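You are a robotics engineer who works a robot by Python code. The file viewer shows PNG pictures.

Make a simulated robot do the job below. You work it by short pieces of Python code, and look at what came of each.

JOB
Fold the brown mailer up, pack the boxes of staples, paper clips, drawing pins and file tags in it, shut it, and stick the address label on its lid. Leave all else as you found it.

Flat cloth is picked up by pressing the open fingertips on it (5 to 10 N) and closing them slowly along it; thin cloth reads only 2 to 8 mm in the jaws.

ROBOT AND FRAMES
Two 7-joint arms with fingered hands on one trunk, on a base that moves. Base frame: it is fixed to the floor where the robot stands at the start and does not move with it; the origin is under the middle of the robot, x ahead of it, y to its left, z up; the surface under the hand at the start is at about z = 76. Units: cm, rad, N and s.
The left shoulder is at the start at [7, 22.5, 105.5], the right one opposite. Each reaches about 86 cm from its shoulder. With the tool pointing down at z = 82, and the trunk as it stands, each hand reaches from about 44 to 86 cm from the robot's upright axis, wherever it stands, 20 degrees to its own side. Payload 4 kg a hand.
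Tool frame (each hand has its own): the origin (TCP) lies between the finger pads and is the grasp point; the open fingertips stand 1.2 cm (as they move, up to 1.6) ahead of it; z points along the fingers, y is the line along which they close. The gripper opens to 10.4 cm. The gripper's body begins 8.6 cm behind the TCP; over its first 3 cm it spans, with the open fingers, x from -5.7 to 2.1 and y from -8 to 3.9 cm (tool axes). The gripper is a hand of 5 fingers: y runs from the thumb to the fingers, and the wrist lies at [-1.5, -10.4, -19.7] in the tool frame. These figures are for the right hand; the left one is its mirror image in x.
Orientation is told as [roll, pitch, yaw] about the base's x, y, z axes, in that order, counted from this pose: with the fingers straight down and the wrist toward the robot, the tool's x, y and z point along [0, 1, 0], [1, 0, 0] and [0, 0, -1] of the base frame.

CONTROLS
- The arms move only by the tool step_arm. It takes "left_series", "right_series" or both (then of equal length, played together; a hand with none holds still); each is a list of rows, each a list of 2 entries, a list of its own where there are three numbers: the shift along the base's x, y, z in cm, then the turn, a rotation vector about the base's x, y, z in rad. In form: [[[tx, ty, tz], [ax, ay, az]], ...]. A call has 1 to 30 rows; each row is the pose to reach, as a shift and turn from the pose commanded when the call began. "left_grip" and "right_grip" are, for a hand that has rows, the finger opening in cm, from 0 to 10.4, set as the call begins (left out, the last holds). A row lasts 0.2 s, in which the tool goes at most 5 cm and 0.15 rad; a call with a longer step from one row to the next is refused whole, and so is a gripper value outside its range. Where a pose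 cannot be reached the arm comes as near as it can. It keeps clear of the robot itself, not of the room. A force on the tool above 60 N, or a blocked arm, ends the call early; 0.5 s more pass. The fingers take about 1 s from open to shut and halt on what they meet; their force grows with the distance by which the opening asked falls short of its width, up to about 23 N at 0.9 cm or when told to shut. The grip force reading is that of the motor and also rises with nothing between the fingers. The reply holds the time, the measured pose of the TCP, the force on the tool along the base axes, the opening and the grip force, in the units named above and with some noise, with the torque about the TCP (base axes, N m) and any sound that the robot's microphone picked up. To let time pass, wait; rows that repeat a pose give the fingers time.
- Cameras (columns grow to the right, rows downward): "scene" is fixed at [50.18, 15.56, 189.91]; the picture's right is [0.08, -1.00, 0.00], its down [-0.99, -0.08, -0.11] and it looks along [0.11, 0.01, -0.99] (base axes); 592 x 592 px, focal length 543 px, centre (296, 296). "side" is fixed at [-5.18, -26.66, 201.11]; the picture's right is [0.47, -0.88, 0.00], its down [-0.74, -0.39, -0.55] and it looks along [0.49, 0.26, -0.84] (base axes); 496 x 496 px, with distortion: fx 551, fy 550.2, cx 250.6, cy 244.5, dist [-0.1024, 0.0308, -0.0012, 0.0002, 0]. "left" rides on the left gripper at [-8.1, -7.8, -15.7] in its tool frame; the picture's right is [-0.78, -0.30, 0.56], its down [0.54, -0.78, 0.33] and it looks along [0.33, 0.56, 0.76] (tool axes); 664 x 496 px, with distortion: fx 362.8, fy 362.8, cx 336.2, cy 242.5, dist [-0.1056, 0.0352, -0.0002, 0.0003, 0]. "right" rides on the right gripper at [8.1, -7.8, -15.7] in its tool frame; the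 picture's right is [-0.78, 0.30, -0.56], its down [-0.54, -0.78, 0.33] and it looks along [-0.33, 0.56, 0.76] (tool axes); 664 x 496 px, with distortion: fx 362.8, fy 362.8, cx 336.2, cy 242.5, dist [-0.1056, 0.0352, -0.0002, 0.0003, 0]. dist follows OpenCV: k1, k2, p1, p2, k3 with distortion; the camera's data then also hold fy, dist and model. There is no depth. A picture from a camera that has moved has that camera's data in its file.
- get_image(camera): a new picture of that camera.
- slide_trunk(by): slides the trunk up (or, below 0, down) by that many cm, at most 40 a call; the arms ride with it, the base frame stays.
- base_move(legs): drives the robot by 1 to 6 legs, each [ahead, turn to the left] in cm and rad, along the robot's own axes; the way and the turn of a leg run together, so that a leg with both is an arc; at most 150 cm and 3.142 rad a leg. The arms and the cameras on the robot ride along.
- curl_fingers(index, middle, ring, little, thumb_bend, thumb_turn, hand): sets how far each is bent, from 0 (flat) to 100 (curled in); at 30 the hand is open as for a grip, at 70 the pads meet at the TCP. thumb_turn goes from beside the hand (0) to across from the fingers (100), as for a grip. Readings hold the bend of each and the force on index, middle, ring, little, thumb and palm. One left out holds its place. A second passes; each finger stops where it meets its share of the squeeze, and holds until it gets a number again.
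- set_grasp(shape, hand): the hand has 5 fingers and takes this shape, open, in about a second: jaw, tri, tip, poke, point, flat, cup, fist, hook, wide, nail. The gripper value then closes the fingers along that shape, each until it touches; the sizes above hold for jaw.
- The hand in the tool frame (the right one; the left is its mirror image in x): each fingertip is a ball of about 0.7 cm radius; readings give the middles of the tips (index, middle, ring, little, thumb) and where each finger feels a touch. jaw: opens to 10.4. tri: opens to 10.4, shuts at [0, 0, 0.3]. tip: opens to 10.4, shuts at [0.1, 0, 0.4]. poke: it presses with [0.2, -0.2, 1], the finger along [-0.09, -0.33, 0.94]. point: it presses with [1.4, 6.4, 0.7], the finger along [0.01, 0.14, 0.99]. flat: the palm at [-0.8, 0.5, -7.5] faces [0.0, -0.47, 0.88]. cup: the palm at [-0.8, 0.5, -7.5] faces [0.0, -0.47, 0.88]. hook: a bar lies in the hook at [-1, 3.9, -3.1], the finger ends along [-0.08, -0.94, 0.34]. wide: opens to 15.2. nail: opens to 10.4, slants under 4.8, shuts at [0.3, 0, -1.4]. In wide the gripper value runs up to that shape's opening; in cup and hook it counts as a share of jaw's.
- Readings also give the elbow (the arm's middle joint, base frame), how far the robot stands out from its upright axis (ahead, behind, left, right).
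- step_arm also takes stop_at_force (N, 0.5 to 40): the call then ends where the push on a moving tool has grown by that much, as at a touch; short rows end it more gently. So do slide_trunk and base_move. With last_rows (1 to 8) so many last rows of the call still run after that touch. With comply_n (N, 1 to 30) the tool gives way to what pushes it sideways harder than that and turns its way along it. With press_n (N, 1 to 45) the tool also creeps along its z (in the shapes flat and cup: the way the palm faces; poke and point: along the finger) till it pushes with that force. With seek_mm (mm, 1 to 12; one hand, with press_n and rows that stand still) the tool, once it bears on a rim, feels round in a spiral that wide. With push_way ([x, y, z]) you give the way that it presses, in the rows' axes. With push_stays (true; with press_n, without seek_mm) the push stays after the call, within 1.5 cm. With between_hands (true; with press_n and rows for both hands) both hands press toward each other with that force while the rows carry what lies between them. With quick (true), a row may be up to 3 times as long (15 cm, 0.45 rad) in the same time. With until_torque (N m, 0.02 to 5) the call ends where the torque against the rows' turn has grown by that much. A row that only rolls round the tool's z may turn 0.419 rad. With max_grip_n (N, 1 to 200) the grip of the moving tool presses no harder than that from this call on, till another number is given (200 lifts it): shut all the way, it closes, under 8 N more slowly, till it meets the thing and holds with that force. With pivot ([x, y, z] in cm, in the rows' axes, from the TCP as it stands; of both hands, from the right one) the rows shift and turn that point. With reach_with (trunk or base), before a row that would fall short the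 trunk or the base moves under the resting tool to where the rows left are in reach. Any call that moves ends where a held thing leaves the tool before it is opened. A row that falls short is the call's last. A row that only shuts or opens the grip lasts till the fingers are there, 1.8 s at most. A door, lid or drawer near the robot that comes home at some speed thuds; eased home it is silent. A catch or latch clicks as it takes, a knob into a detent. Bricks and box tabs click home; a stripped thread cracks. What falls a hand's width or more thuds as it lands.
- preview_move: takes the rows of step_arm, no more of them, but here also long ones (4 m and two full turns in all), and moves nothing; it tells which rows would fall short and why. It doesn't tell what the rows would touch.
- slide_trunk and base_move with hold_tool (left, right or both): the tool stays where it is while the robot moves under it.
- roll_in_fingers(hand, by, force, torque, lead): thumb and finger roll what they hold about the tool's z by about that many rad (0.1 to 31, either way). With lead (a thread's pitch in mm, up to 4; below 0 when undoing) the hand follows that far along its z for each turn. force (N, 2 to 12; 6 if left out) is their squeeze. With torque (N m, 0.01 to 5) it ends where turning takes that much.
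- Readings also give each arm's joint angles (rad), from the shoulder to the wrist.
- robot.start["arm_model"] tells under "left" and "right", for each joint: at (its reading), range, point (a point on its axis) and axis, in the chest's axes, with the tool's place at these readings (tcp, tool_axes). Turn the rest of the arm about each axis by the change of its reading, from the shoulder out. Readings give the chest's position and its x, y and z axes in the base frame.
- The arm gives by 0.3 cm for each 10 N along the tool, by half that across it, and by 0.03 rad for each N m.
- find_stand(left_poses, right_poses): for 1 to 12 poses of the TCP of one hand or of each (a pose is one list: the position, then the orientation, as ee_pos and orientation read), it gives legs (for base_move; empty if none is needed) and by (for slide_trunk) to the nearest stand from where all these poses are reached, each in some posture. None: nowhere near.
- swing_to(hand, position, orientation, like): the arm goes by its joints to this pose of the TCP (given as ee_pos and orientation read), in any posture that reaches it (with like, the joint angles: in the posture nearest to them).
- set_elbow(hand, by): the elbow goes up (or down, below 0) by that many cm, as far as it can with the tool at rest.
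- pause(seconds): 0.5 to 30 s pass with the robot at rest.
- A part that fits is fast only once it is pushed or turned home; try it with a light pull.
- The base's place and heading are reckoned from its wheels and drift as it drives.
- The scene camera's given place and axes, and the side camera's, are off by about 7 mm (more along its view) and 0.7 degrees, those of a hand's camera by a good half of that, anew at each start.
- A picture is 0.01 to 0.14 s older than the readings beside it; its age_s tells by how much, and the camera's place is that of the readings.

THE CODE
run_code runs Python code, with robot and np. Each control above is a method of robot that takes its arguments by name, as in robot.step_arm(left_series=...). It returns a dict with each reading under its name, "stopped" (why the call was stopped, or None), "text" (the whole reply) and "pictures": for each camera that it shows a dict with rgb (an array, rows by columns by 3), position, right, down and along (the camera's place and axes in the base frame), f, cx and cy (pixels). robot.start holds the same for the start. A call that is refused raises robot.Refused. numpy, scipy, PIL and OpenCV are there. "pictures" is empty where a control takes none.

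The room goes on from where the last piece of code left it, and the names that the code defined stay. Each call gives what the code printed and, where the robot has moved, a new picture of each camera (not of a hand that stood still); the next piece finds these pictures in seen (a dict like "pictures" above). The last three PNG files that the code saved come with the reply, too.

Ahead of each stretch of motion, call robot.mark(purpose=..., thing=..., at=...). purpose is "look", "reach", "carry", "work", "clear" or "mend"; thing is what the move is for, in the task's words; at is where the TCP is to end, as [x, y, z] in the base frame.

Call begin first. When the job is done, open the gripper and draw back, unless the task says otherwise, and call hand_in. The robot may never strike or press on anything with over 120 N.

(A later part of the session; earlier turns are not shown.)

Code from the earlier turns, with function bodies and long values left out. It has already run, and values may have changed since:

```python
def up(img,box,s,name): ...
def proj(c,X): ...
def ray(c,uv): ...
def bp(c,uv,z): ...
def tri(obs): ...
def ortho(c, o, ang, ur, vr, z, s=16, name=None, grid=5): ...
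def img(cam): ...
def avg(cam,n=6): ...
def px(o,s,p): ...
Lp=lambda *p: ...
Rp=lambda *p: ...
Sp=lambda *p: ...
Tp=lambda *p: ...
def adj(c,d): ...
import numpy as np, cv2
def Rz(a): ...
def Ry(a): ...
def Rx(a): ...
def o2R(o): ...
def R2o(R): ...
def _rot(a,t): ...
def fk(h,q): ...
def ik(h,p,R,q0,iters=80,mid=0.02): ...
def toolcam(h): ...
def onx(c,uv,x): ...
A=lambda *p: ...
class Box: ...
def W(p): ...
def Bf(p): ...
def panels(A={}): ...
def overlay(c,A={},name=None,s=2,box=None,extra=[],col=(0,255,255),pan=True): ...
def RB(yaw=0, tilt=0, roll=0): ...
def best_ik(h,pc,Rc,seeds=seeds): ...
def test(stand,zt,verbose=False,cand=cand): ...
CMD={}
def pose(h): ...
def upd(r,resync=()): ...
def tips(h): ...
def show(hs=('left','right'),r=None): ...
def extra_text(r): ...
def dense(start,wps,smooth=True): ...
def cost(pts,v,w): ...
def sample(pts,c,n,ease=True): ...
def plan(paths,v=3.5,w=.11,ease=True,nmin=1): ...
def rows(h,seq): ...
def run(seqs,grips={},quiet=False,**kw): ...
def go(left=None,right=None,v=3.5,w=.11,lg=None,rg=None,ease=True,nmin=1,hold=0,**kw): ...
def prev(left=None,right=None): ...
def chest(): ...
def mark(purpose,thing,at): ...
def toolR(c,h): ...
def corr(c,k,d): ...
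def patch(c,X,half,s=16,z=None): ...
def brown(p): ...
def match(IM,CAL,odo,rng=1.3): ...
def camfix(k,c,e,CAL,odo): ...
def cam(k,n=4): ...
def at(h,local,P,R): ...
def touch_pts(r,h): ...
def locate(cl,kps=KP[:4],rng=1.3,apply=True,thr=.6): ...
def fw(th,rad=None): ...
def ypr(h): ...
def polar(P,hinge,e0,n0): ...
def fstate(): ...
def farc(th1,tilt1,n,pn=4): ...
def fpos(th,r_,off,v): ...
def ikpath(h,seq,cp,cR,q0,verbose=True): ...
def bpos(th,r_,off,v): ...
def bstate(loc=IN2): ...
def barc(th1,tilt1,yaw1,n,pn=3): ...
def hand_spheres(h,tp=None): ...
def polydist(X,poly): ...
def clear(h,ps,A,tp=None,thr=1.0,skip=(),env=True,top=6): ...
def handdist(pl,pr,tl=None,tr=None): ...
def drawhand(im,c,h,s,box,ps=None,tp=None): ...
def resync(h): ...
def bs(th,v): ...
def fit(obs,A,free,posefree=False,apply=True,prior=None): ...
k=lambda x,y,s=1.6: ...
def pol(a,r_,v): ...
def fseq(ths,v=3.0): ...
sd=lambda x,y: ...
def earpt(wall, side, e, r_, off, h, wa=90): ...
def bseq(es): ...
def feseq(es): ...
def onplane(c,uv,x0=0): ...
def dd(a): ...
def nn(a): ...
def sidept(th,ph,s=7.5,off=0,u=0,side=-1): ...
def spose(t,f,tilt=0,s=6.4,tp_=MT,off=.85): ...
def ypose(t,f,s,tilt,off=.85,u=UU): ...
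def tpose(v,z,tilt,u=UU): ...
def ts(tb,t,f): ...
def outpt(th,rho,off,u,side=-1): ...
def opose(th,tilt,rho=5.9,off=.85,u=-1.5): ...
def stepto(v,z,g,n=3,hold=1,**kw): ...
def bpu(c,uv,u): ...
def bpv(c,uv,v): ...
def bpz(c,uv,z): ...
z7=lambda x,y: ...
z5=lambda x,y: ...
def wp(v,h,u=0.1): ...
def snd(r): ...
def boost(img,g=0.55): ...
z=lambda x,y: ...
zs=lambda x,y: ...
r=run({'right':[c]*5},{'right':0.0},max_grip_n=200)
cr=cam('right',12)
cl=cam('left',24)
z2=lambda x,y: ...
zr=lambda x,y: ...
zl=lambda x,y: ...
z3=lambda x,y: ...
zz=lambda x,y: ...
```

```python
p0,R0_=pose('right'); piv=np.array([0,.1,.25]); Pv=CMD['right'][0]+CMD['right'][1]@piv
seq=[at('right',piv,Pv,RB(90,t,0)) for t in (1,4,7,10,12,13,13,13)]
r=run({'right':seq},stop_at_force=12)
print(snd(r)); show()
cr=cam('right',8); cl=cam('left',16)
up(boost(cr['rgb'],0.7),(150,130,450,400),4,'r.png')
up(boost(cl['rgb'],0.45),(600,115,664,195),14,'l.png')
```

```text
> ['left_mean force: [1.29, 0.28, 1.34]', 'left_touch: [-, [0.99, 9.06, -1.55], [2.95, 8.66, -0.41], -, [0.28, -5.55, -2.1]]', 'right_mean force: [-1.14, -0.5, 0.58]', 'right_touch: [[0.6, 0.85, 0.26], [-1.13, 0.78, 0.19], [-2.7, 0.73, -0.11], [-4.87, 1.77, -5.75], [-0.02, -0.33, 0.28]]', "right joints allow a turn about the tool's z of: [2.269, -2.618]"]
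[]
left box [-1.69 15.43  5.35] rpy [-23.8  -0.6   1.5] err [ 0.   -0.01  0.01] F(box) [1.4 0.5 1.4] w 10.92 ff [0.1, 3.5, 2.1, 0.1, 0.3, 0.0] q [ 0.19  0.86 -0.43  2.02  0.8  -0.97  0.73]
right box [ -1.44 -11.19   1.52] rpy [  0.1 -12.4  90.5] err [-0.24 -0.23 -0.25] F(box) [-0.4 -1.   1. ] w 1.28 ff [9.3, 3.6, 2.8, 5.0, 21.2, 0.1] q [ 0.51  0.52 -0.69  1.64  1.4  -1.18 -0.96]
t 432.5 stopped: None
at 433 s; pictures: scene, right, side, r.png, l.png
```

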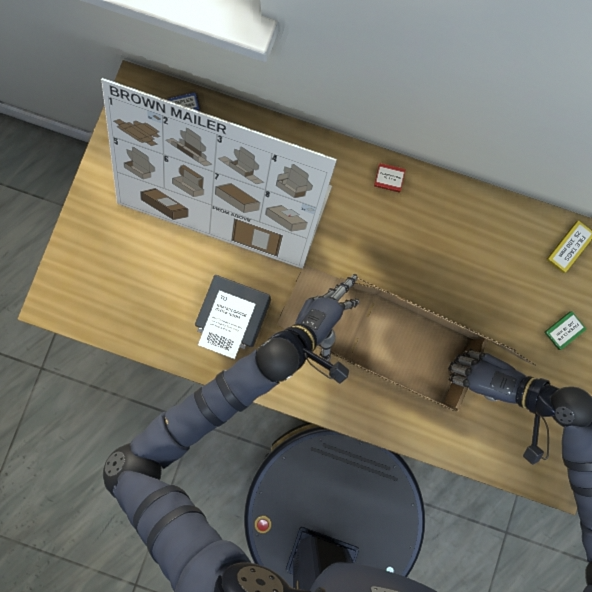

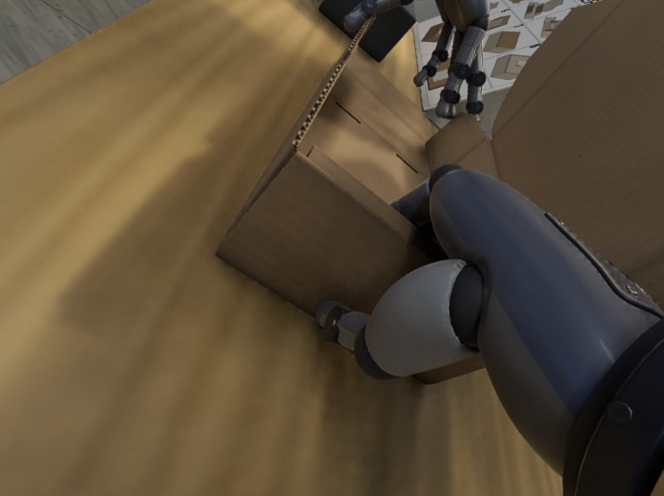

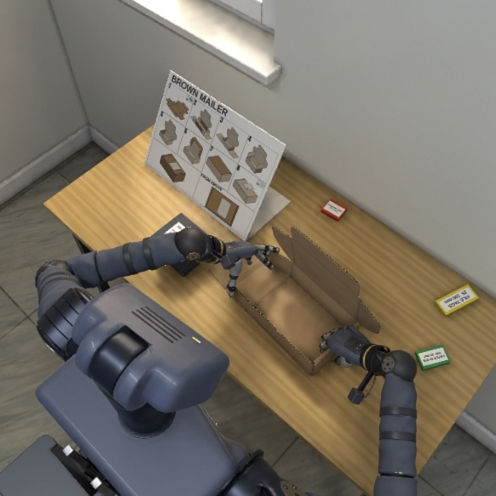

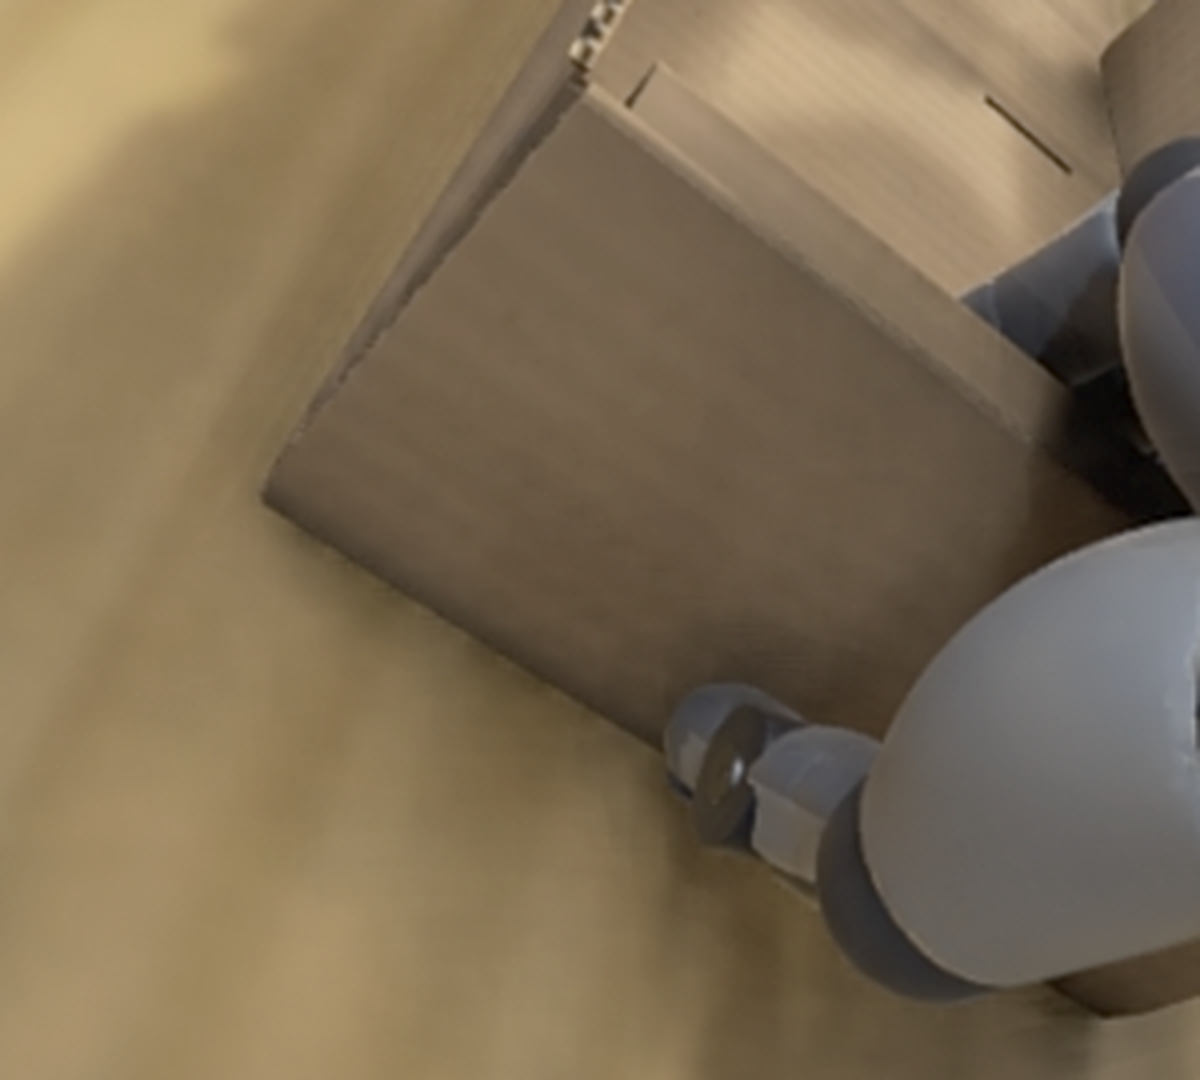

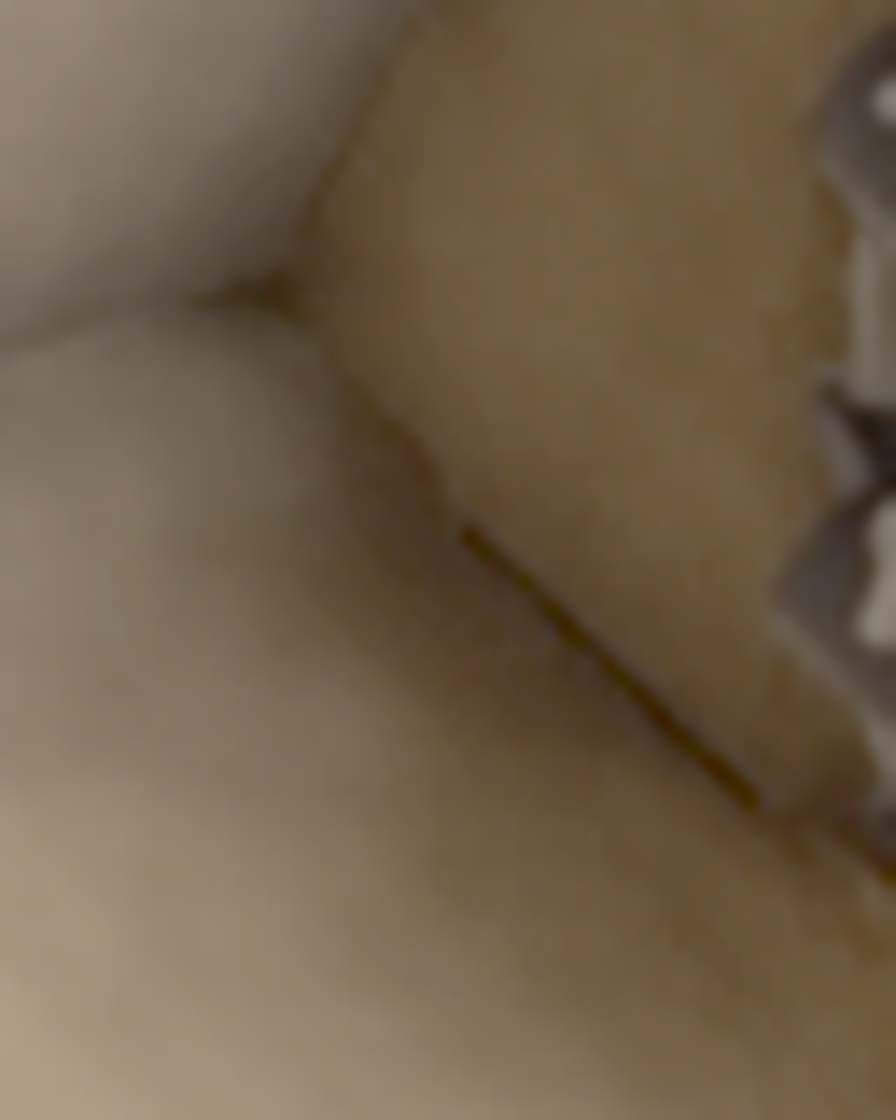

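```python
print([l for l in r['text'].split('\n') if not l.startswith(('left','right'))])
z4=lambda x,y:(600+x/14-.46,115+y/14-.46)
print([np.round(bpz(cl,z4(*p),0),2) for p in [(465,533),(755,803),(290,300)]])
Pv=Pv+np.array([0,0,.2])
seq=[at('right',piv,Pv,RB(90,t,0)) for t in (11,8,4,0,-3,-4,-4,-4)]
r=run({'right':seq},stop_at_force=12)
print(snd(r)); show()
cr=cam('right',8); cl=cam('left',16)
up(boost(cr['rgb'],0.7),(150,130,450,400),4,'r.png')
up(boost(cl['rgb'],0.45),(600,115,664,195),14,'l.png')
```

```text
['time_s: 432.5', 'trunk travel left (down, up): [-66.2, 27.8]', 'robot x, y, heading: [3.64, -1.5, -0.259]', 'stands out: [60.2, 27.0, 55.1, 45.9]', 'chest position: [3.59, -1.69, 116.68]', 'chest axes: [[0.9653, -0.261, 0.0], [0.261, 0.9653, -0.0001], [0.0, 0.0001, 1.0]]']
[array([  5.19, -10.42,   0.  ]), array([  2.87, -10.4 ,   0.  ]), array([  7.19, -10.83,   0.  ])]
  > ['left_touch: [-, [1.01, 9.02, -1.58], [2.88, 8.53, -0.45], -, -]', 'right_touch: [[0.48, 0.64, 0.28], [-1.1, 0.59, 0.26], [-2.8, 0.54, -0.09], [-4.29, 0.81, -1.27], [0.02, -0.3, 0.17]]', "right joints allow a turn about the tool's z of: [2.269, -2.618]", 'stopped in row 4 (left hand): the held thing left the tool; the commanded pose is now the measured one']
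[]
left box [-1.68 15.41  5.34] rpy [-23.8  -0.5   1.6] err [ 0.02 -0.03  0.  ] F(box) [1.2 0.3 0.8] w 11.41 ff [0.0, 3.4, 2.0, 0.1, 0.2, 0.0] q [ 0.19  0.86 -0.43  2.02  0.8  -0.97  0.73]
right box [ -1.35 -11.04   1.96] rpy [-0.1 -8.5 90.3] err [0. 0. 0.] F(box) [-1.4 -1.7  0.4] w 0.92 ff [10.0, 4.2, 1.7, 1.9, 18.7, 0.0] q [ 0.54  0.52 -0.73  1.66  1.33 -1.2  -0.88]
t 433.7 stopped: stopped in row 4 (left hand): the held thing left the tool; the commanded pose is now the measured one
at 434 s; pictures: scene, right, left, side, r.png, l.png
```

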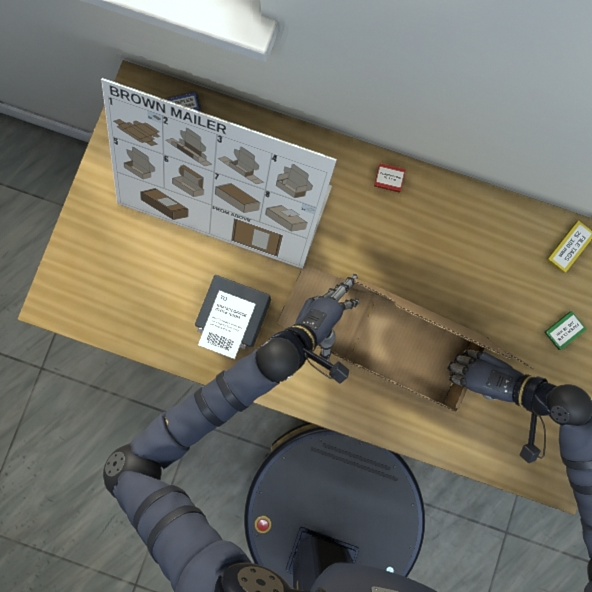

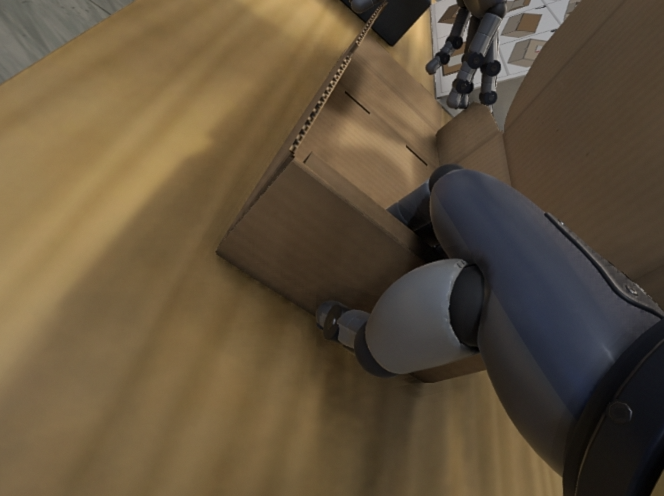

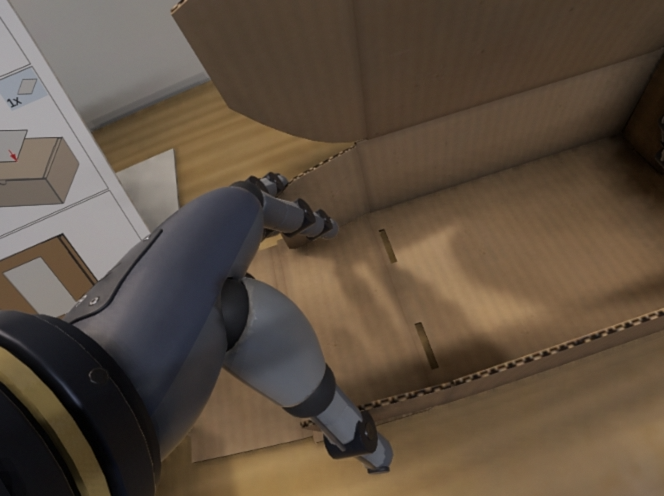

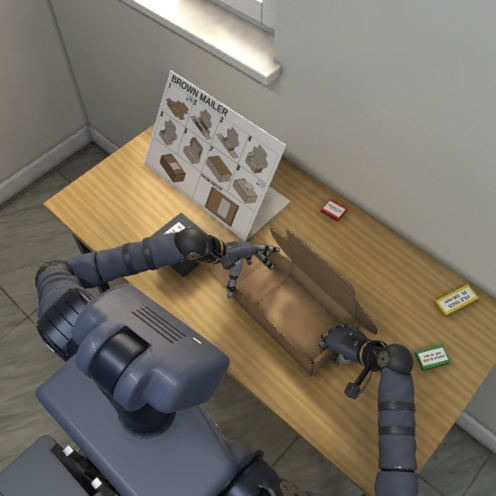

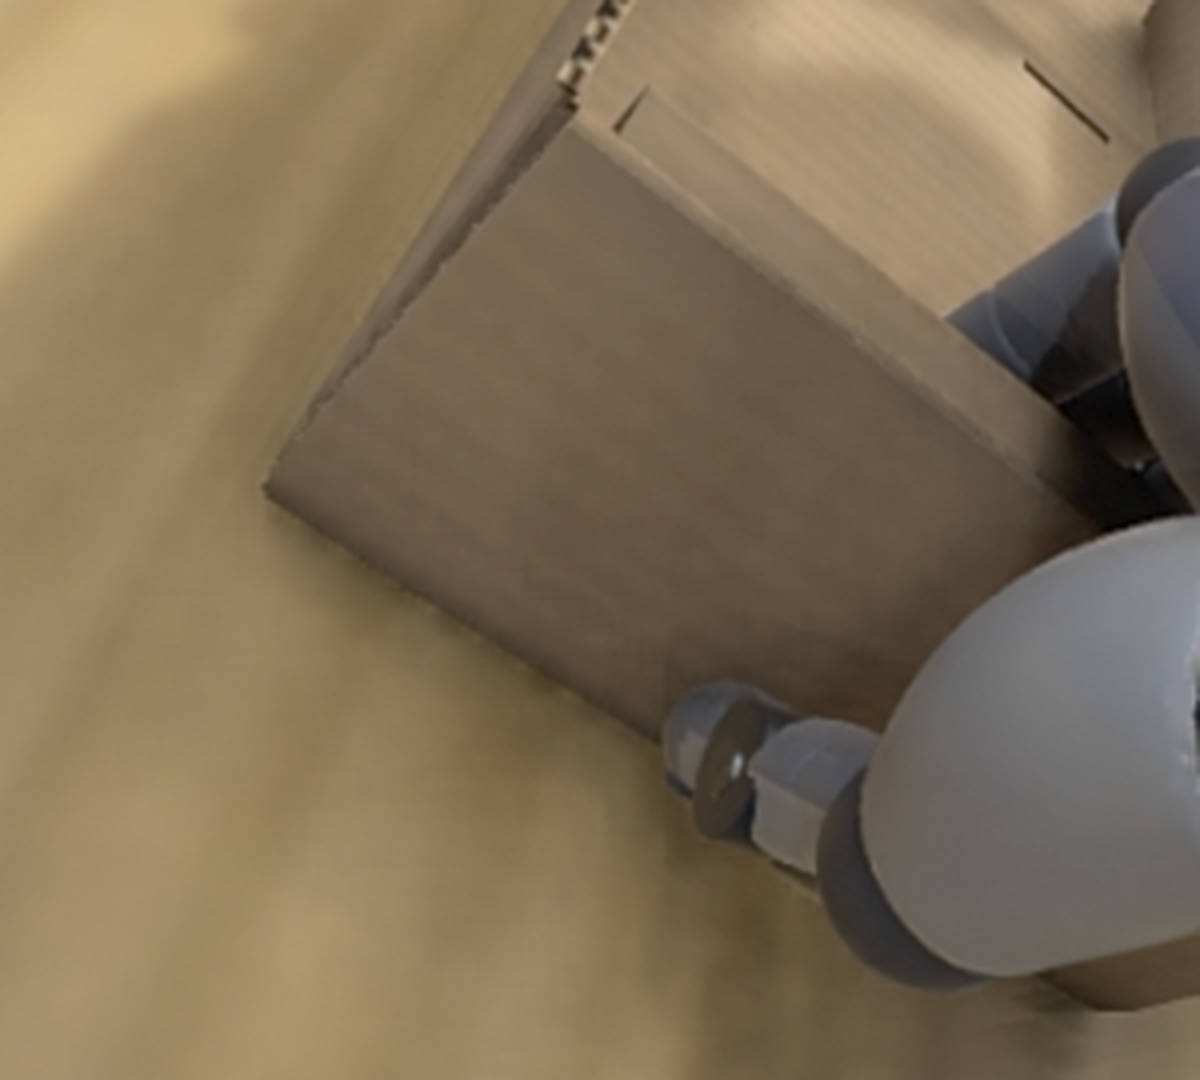

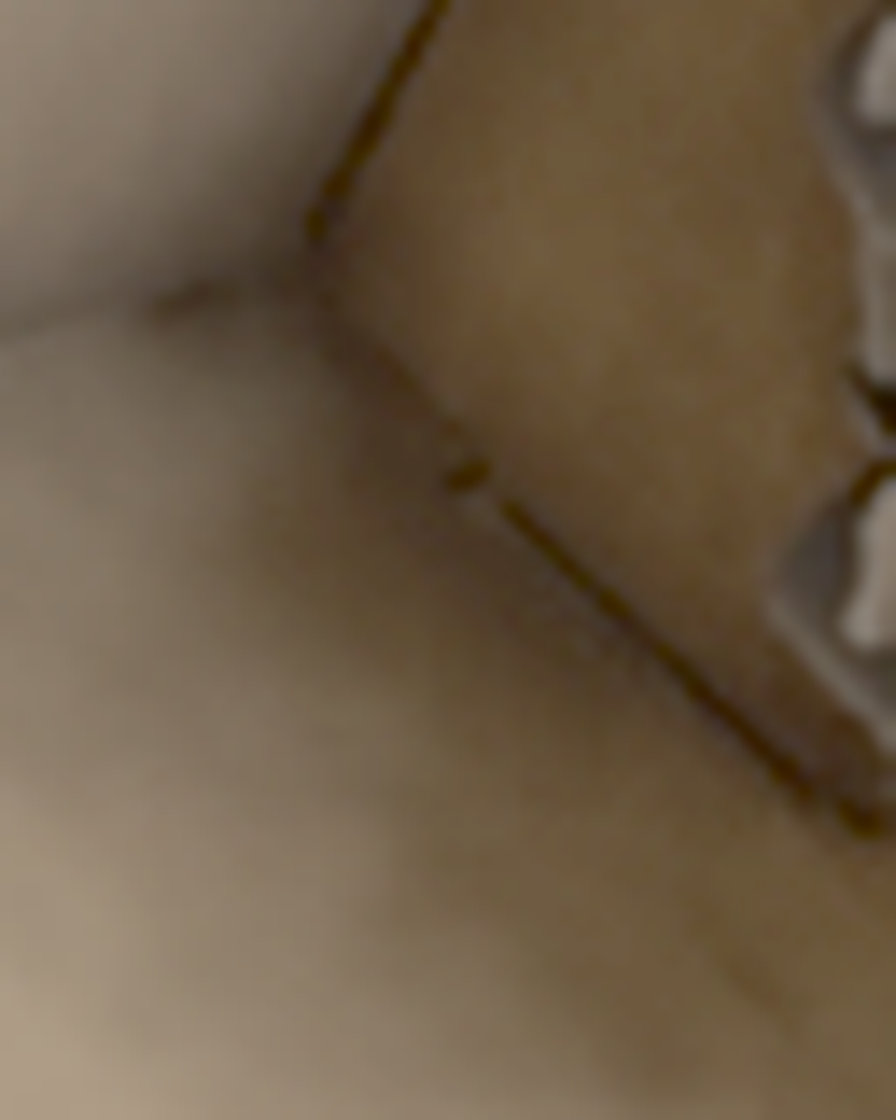

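```python
print([l for l in r['text'].split('\n') if not l.startswith(('left','right'))])
CMD['left']=pose('left'); CMD['right']=pose('right')
Pv=CMD['right'][0]+CMD['right'][1]@piv-np.array([0,0,.25])
seq=[at('right',piv,Pv,RB(90,t,0)) for t in (6,3,0,-3,-5,-5,-5)]
r=run({'right':seq},stop_at_force=14)
print([l for l in r['text'].split('\n') if not l.startswith(('left','right'))]); show()
cr=cam('right',8); cl=cam('left',16)
up(boost(cr['rgb'],0.7),(150,130,450,400),4,'r.png')
up(boost(cl['rgb'],0.45),(600,115,664,195),14,'l.png')
```

```text
['time_s: 433.7', 'trunk travel left (down, up): [-66.2, 27.8]', 'robot x, y, heading: [3.63, -1.5, -0.259]', 'stands out: [60.3, 27.0, 55.1, 45.7]', 'chest position: [3.69, -1.74, 116.59]', 'chest axes: [[0.9653, -0.2611, 0.0], [0.2611, 0.9653, 0.0004], [-0.0001, -0.0004, 1.0]]', 'stopped in row 4 (left hand): the held thing left the tool; the commanded pose is now the measured one']
  > ['left_mean force: [0.68, -0.09, 1.36]', 'left_touch: [-, [1.02, 9.11, -1.63], [2.89, 8.6, -0.38], -, -]', 'right_mean force: [0.63, -0.49, 2.77]', 'right_touch: [[0.56, 0.59, 0.29], [-1.09, 0.59, 0.36], [-2.65, 0.45, 0.09], -, [-0.03, -0.37, 0.12]]', "right joints allow a turn about the tool's z of: [2.269, -2.618]"]
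['time_s: 435.4', 'trunk travel left (down, up): [-66.2, 27.8]', 'robot x, y, heading: [3.64, -1.5, -0.259]', 'stands out: [60.3, 27.0, 55.1, 44.0]', 'chest position: [3.69, -1.7, 116.59]', 'chest axes: [[0.9653, -0.2611, 0.0001], [0.2611, 0.9653, 0.0], [-0.0001, 0.0, 1.0]]']
left box [-1.67 15.45  5.35] rpy [-23.7  -0.7   1.6] err [0.01 0.03 0.01] F(box) [0.7 0.5 2.1] w 11.52 ff [0.0, 2.9, 1.7, 0.0, 0.1, 0.0] q [ 0.19  0.86 -0.43  2.02  0.8  -0.97  0.73]
right box [ -1.43 -10.98   1.85] rpy [-0.1  4.9 89.8] err [-0.08  0.01  0.11] F(box) [ 0.4 -0.9  2.6] w 0.89 ff [11.0, 5.0, 1.4, 0.1, 17.7, 0.0] q [ 0.65  0.47 -0.85  1.67  1.14 -1.34 -0.69]
t 435.4 stopped: None
at 435 s; pictures: scene, right, side, r.png, l.png
```

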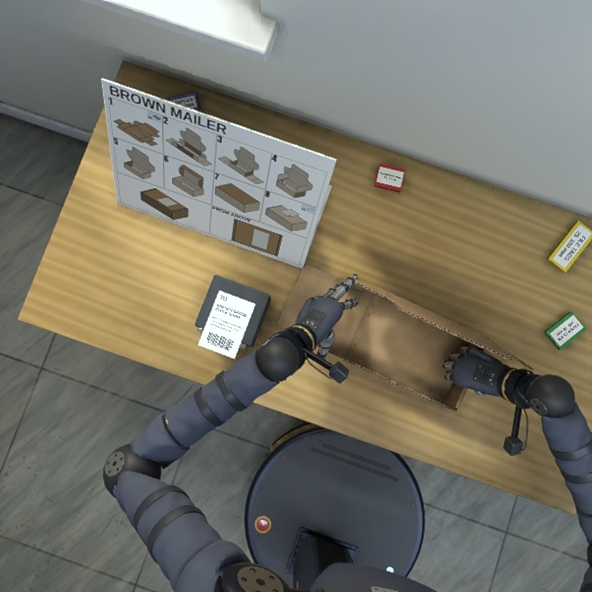

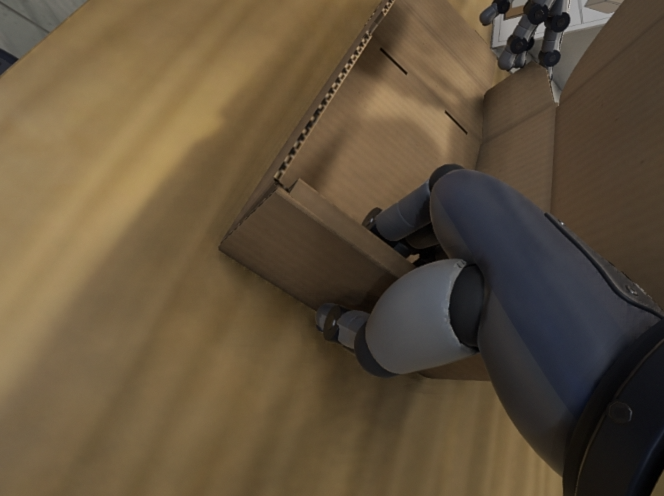

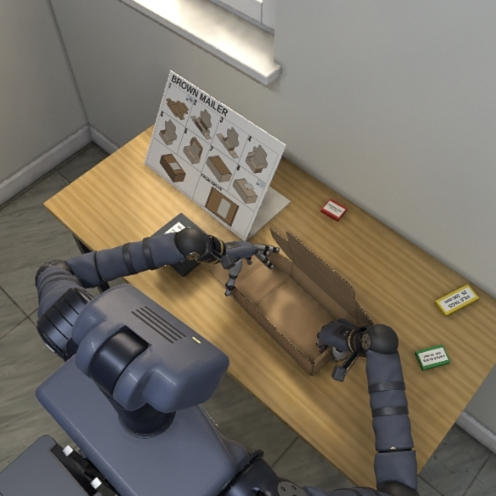

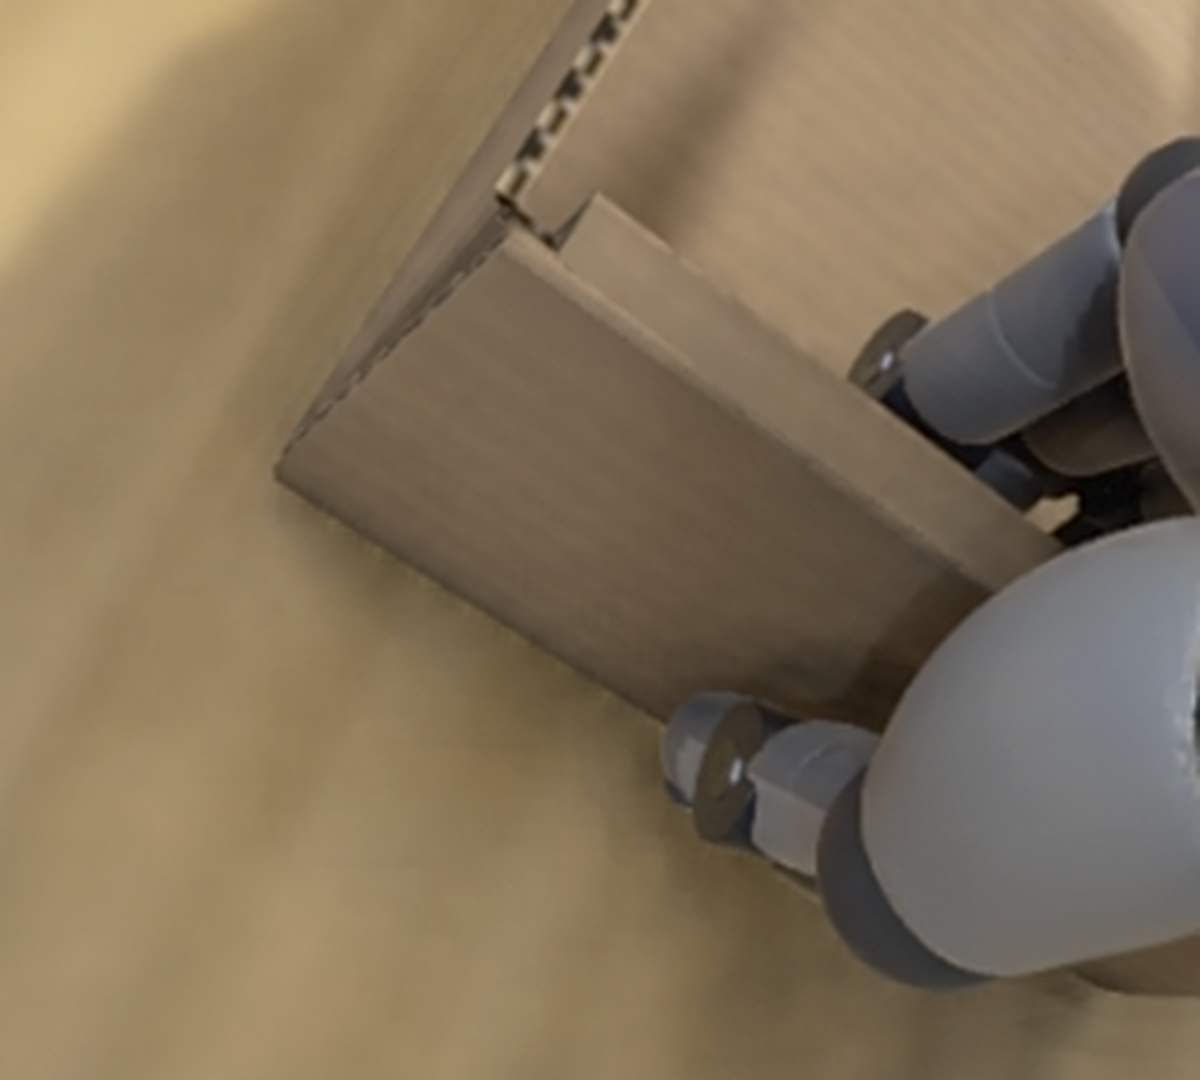

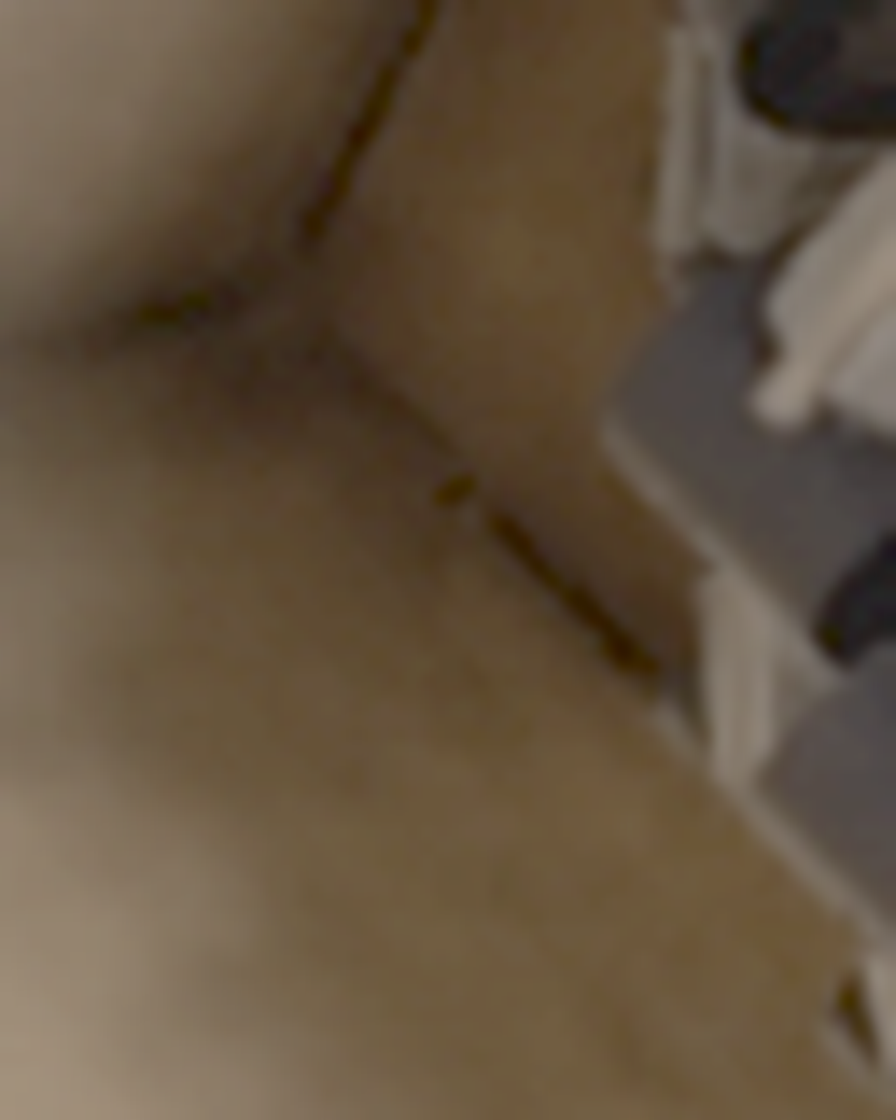

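```python
resync('right')
Pv=CMD['right'][0]+CMD['right'][1]@piv+np.array([0,0,.1])
seq=[at('right',piv,Pv,RB(90,t,0)) for t in (-3,-1,0,0,0,0)]
r=run({'right':seq},{'right':1.7})
print([l for l in r['text'].split('\n') if not l.startswith(('left','right'))],snd(r)); show()
cr=cam('right',8); cl=cam('left',24)
up(boost(cr['rgb'],0.7),(150,130,450,400),4,'r.png')
up(boost(cl['rgb'],0.45),(600,115,664,195),14,'l.png')
```

```text
> ['left_mean force: [0.48, 0.09, 1.4]', 'left_touch: [-, [0.95, 9.1, -1.58], [2.76, 8.6, -0.39], -, [0.32, -5.4, -1.99]]', 'right_mean force: [0.09, -0.1, -0.23]', "right joints allow a turn about the tool's z of: [2.443, -2.618]"]
['time_s: 437.1', 'trunk travel left (down, up): [-66.2, 27.8]', 'robot x, y, heading: [3.64, -1.5, -0.259]', 'stands out: [60.3, 27.0, 55.1, 44.7]', 'chest position: [3.7, -1.7, 116.59]', 'chest axes: [[0.9653, -0.261, 0.0], [0.261, 0.9653, 0.0], [0.0, 0.0, 1.0]]'] []
left box [-1.68 15.46  5.35] rpy [-23.8  -0.6   1.5] err [-0.01  0.05  0.01] F(box) [0.8 0.2 1.8] w 11.34 ff [0.1, 3.0, 1.6, 0.0, 0.8, 0.0] q [ 0.19  0.86 -0.43  2.02  0.8  -0.97  0.73]
right box [ -1.44 -10.95   1.88] rpy [ 0.   0.  89.9] err [-0.    0.04  0.01] F(box) [-0.1 -0.8  0.5] w 1.7 ff [0.0, 0.1, 0.0, 0.0, 0.0, 0.1] q [ 0.61  0.49 -0.8   1.68  1.2  -1.28 -0.75]
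t 437.1 stopped: None
at 437 s; pictures: scene, right, side, r.png, l.png
```

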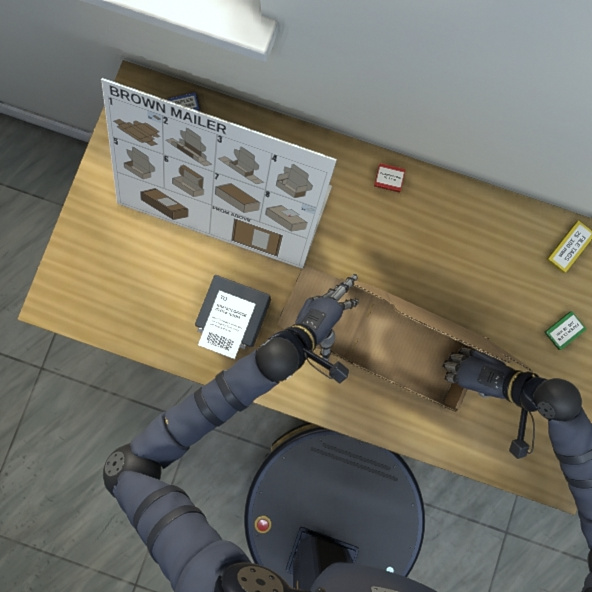

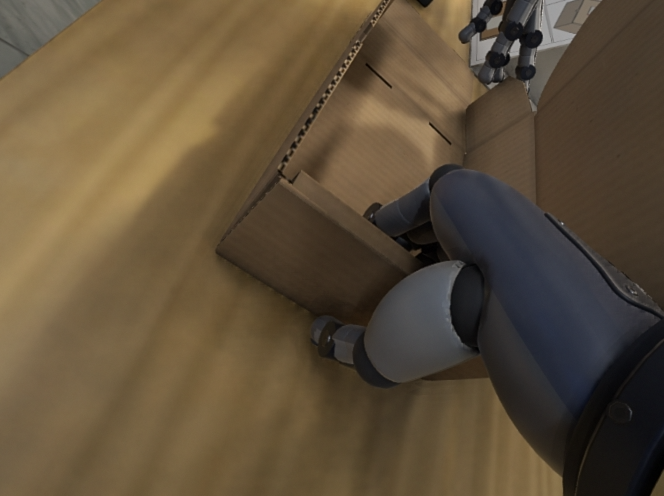

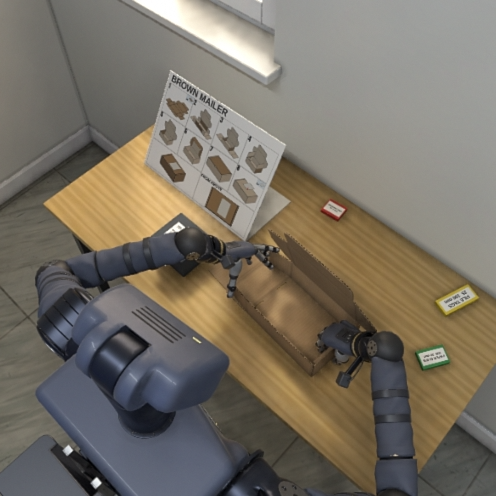

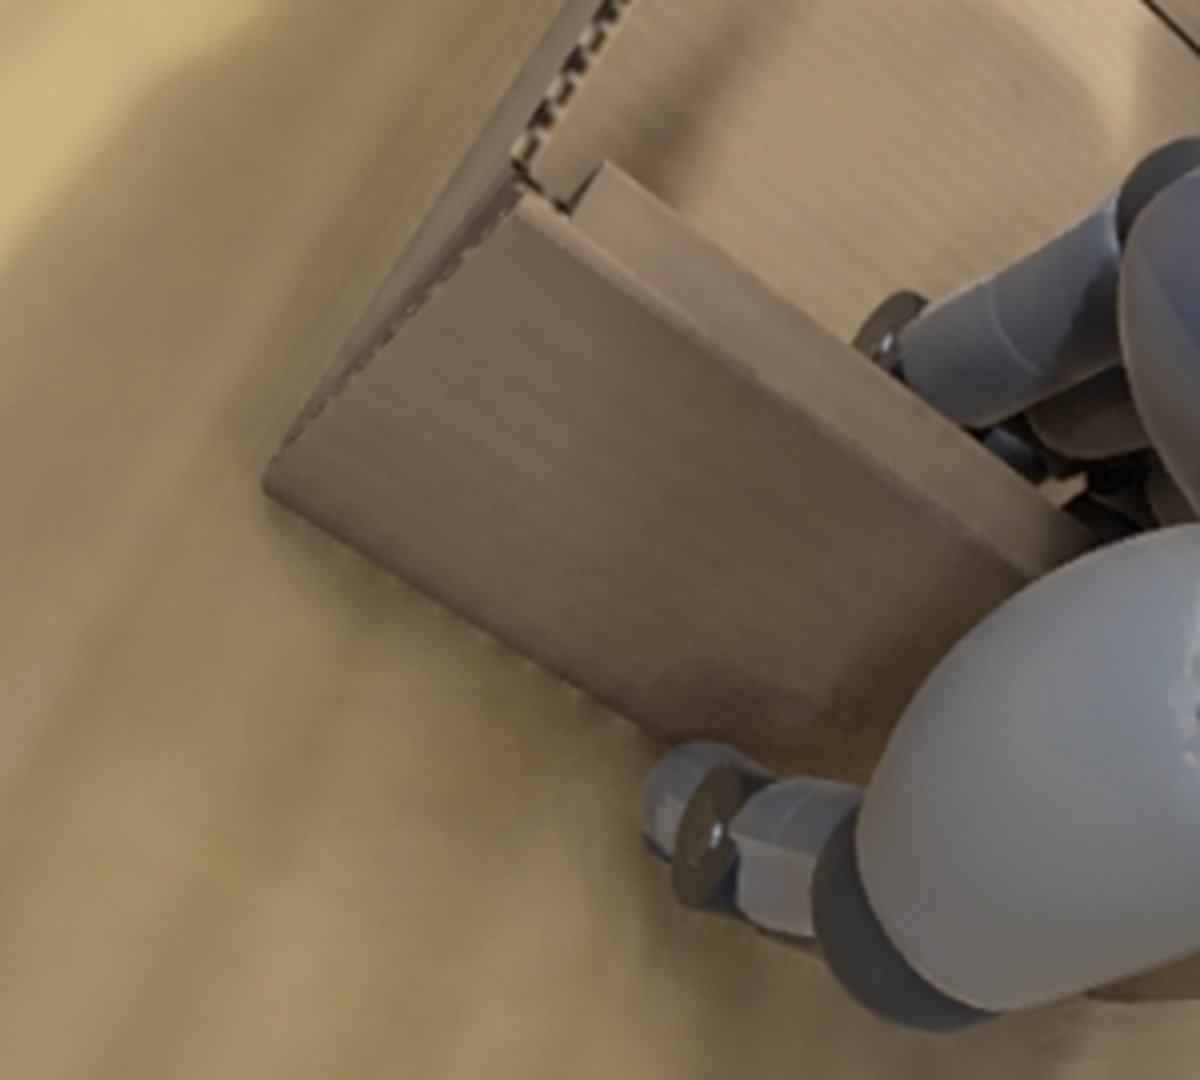

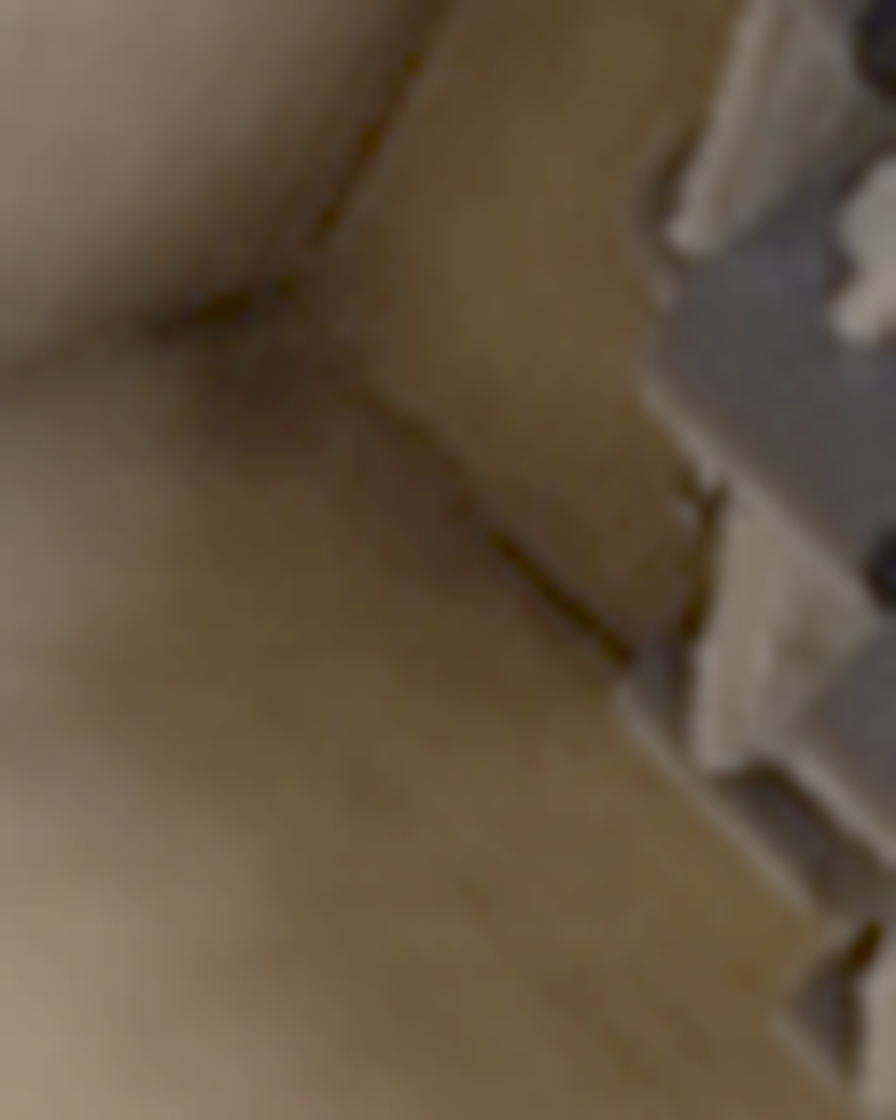

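```python
crA=cr
mark('reach','top of the right side wall',W([-1.2,-10.8,10]))
c=CMD['right']
seq=[(W([-1.35,-10.95,z_]),RB(90,0,0)) for z_ in (2.3,3.5,5.3,7.3,9,10,10.2)]
r=run({'right':seq},{'right':2.6},stop_at_force=8); show()
cr=cam('right',8); cl=cam('left',24); cs=cam('scene',12)
up(boost(cr['rgb'],0.7),(150,200,450,470),4,'r.png')
up(boost(cl['rgb'],0.45),(600,115,664,195),14,'l.png')
up(boost(cs['rgb'],0.6),(420,335,490,425),12,'s.png')
```

```text
> ['left_touch: [-, [0.94, 9.12, -1.57], [2.88, 8.67, -0.45], -, [0.62, -5.52, -1.9]]', "right joints allow a turn about the tool's z of: [1.92, -2.793]"]
left box [-1.68 15.45  5.37] rpy [-23.7  -0.6   1.6] err [-0.    0.04  0.03] F(box) [0.9 0.5 1.6] w 11.02 ff [0.0, 3.2, 1.7, 0.0, 0.7, 0.0] q [ 0.19  0.86 -0.43  2.02  0.8  -0.97  0.73]
right box [ -1.29 -10.71  10.2 ] rpy [ 0.   0.  89.9] err [0.06 0.24 0.  ] F(box) [-0.5  0.2  0.3] w 2.38 ff [0.0, 0.0, 0.0, 0.0, 0.0, 0.3] q [ 0.74  0.5  -0.76  1.78  1.27 -1.43 -0.61]
t 441.0 stopped: None
at 441 s; pictures: scene, right, left, side, r.png, l.png, s.png
```

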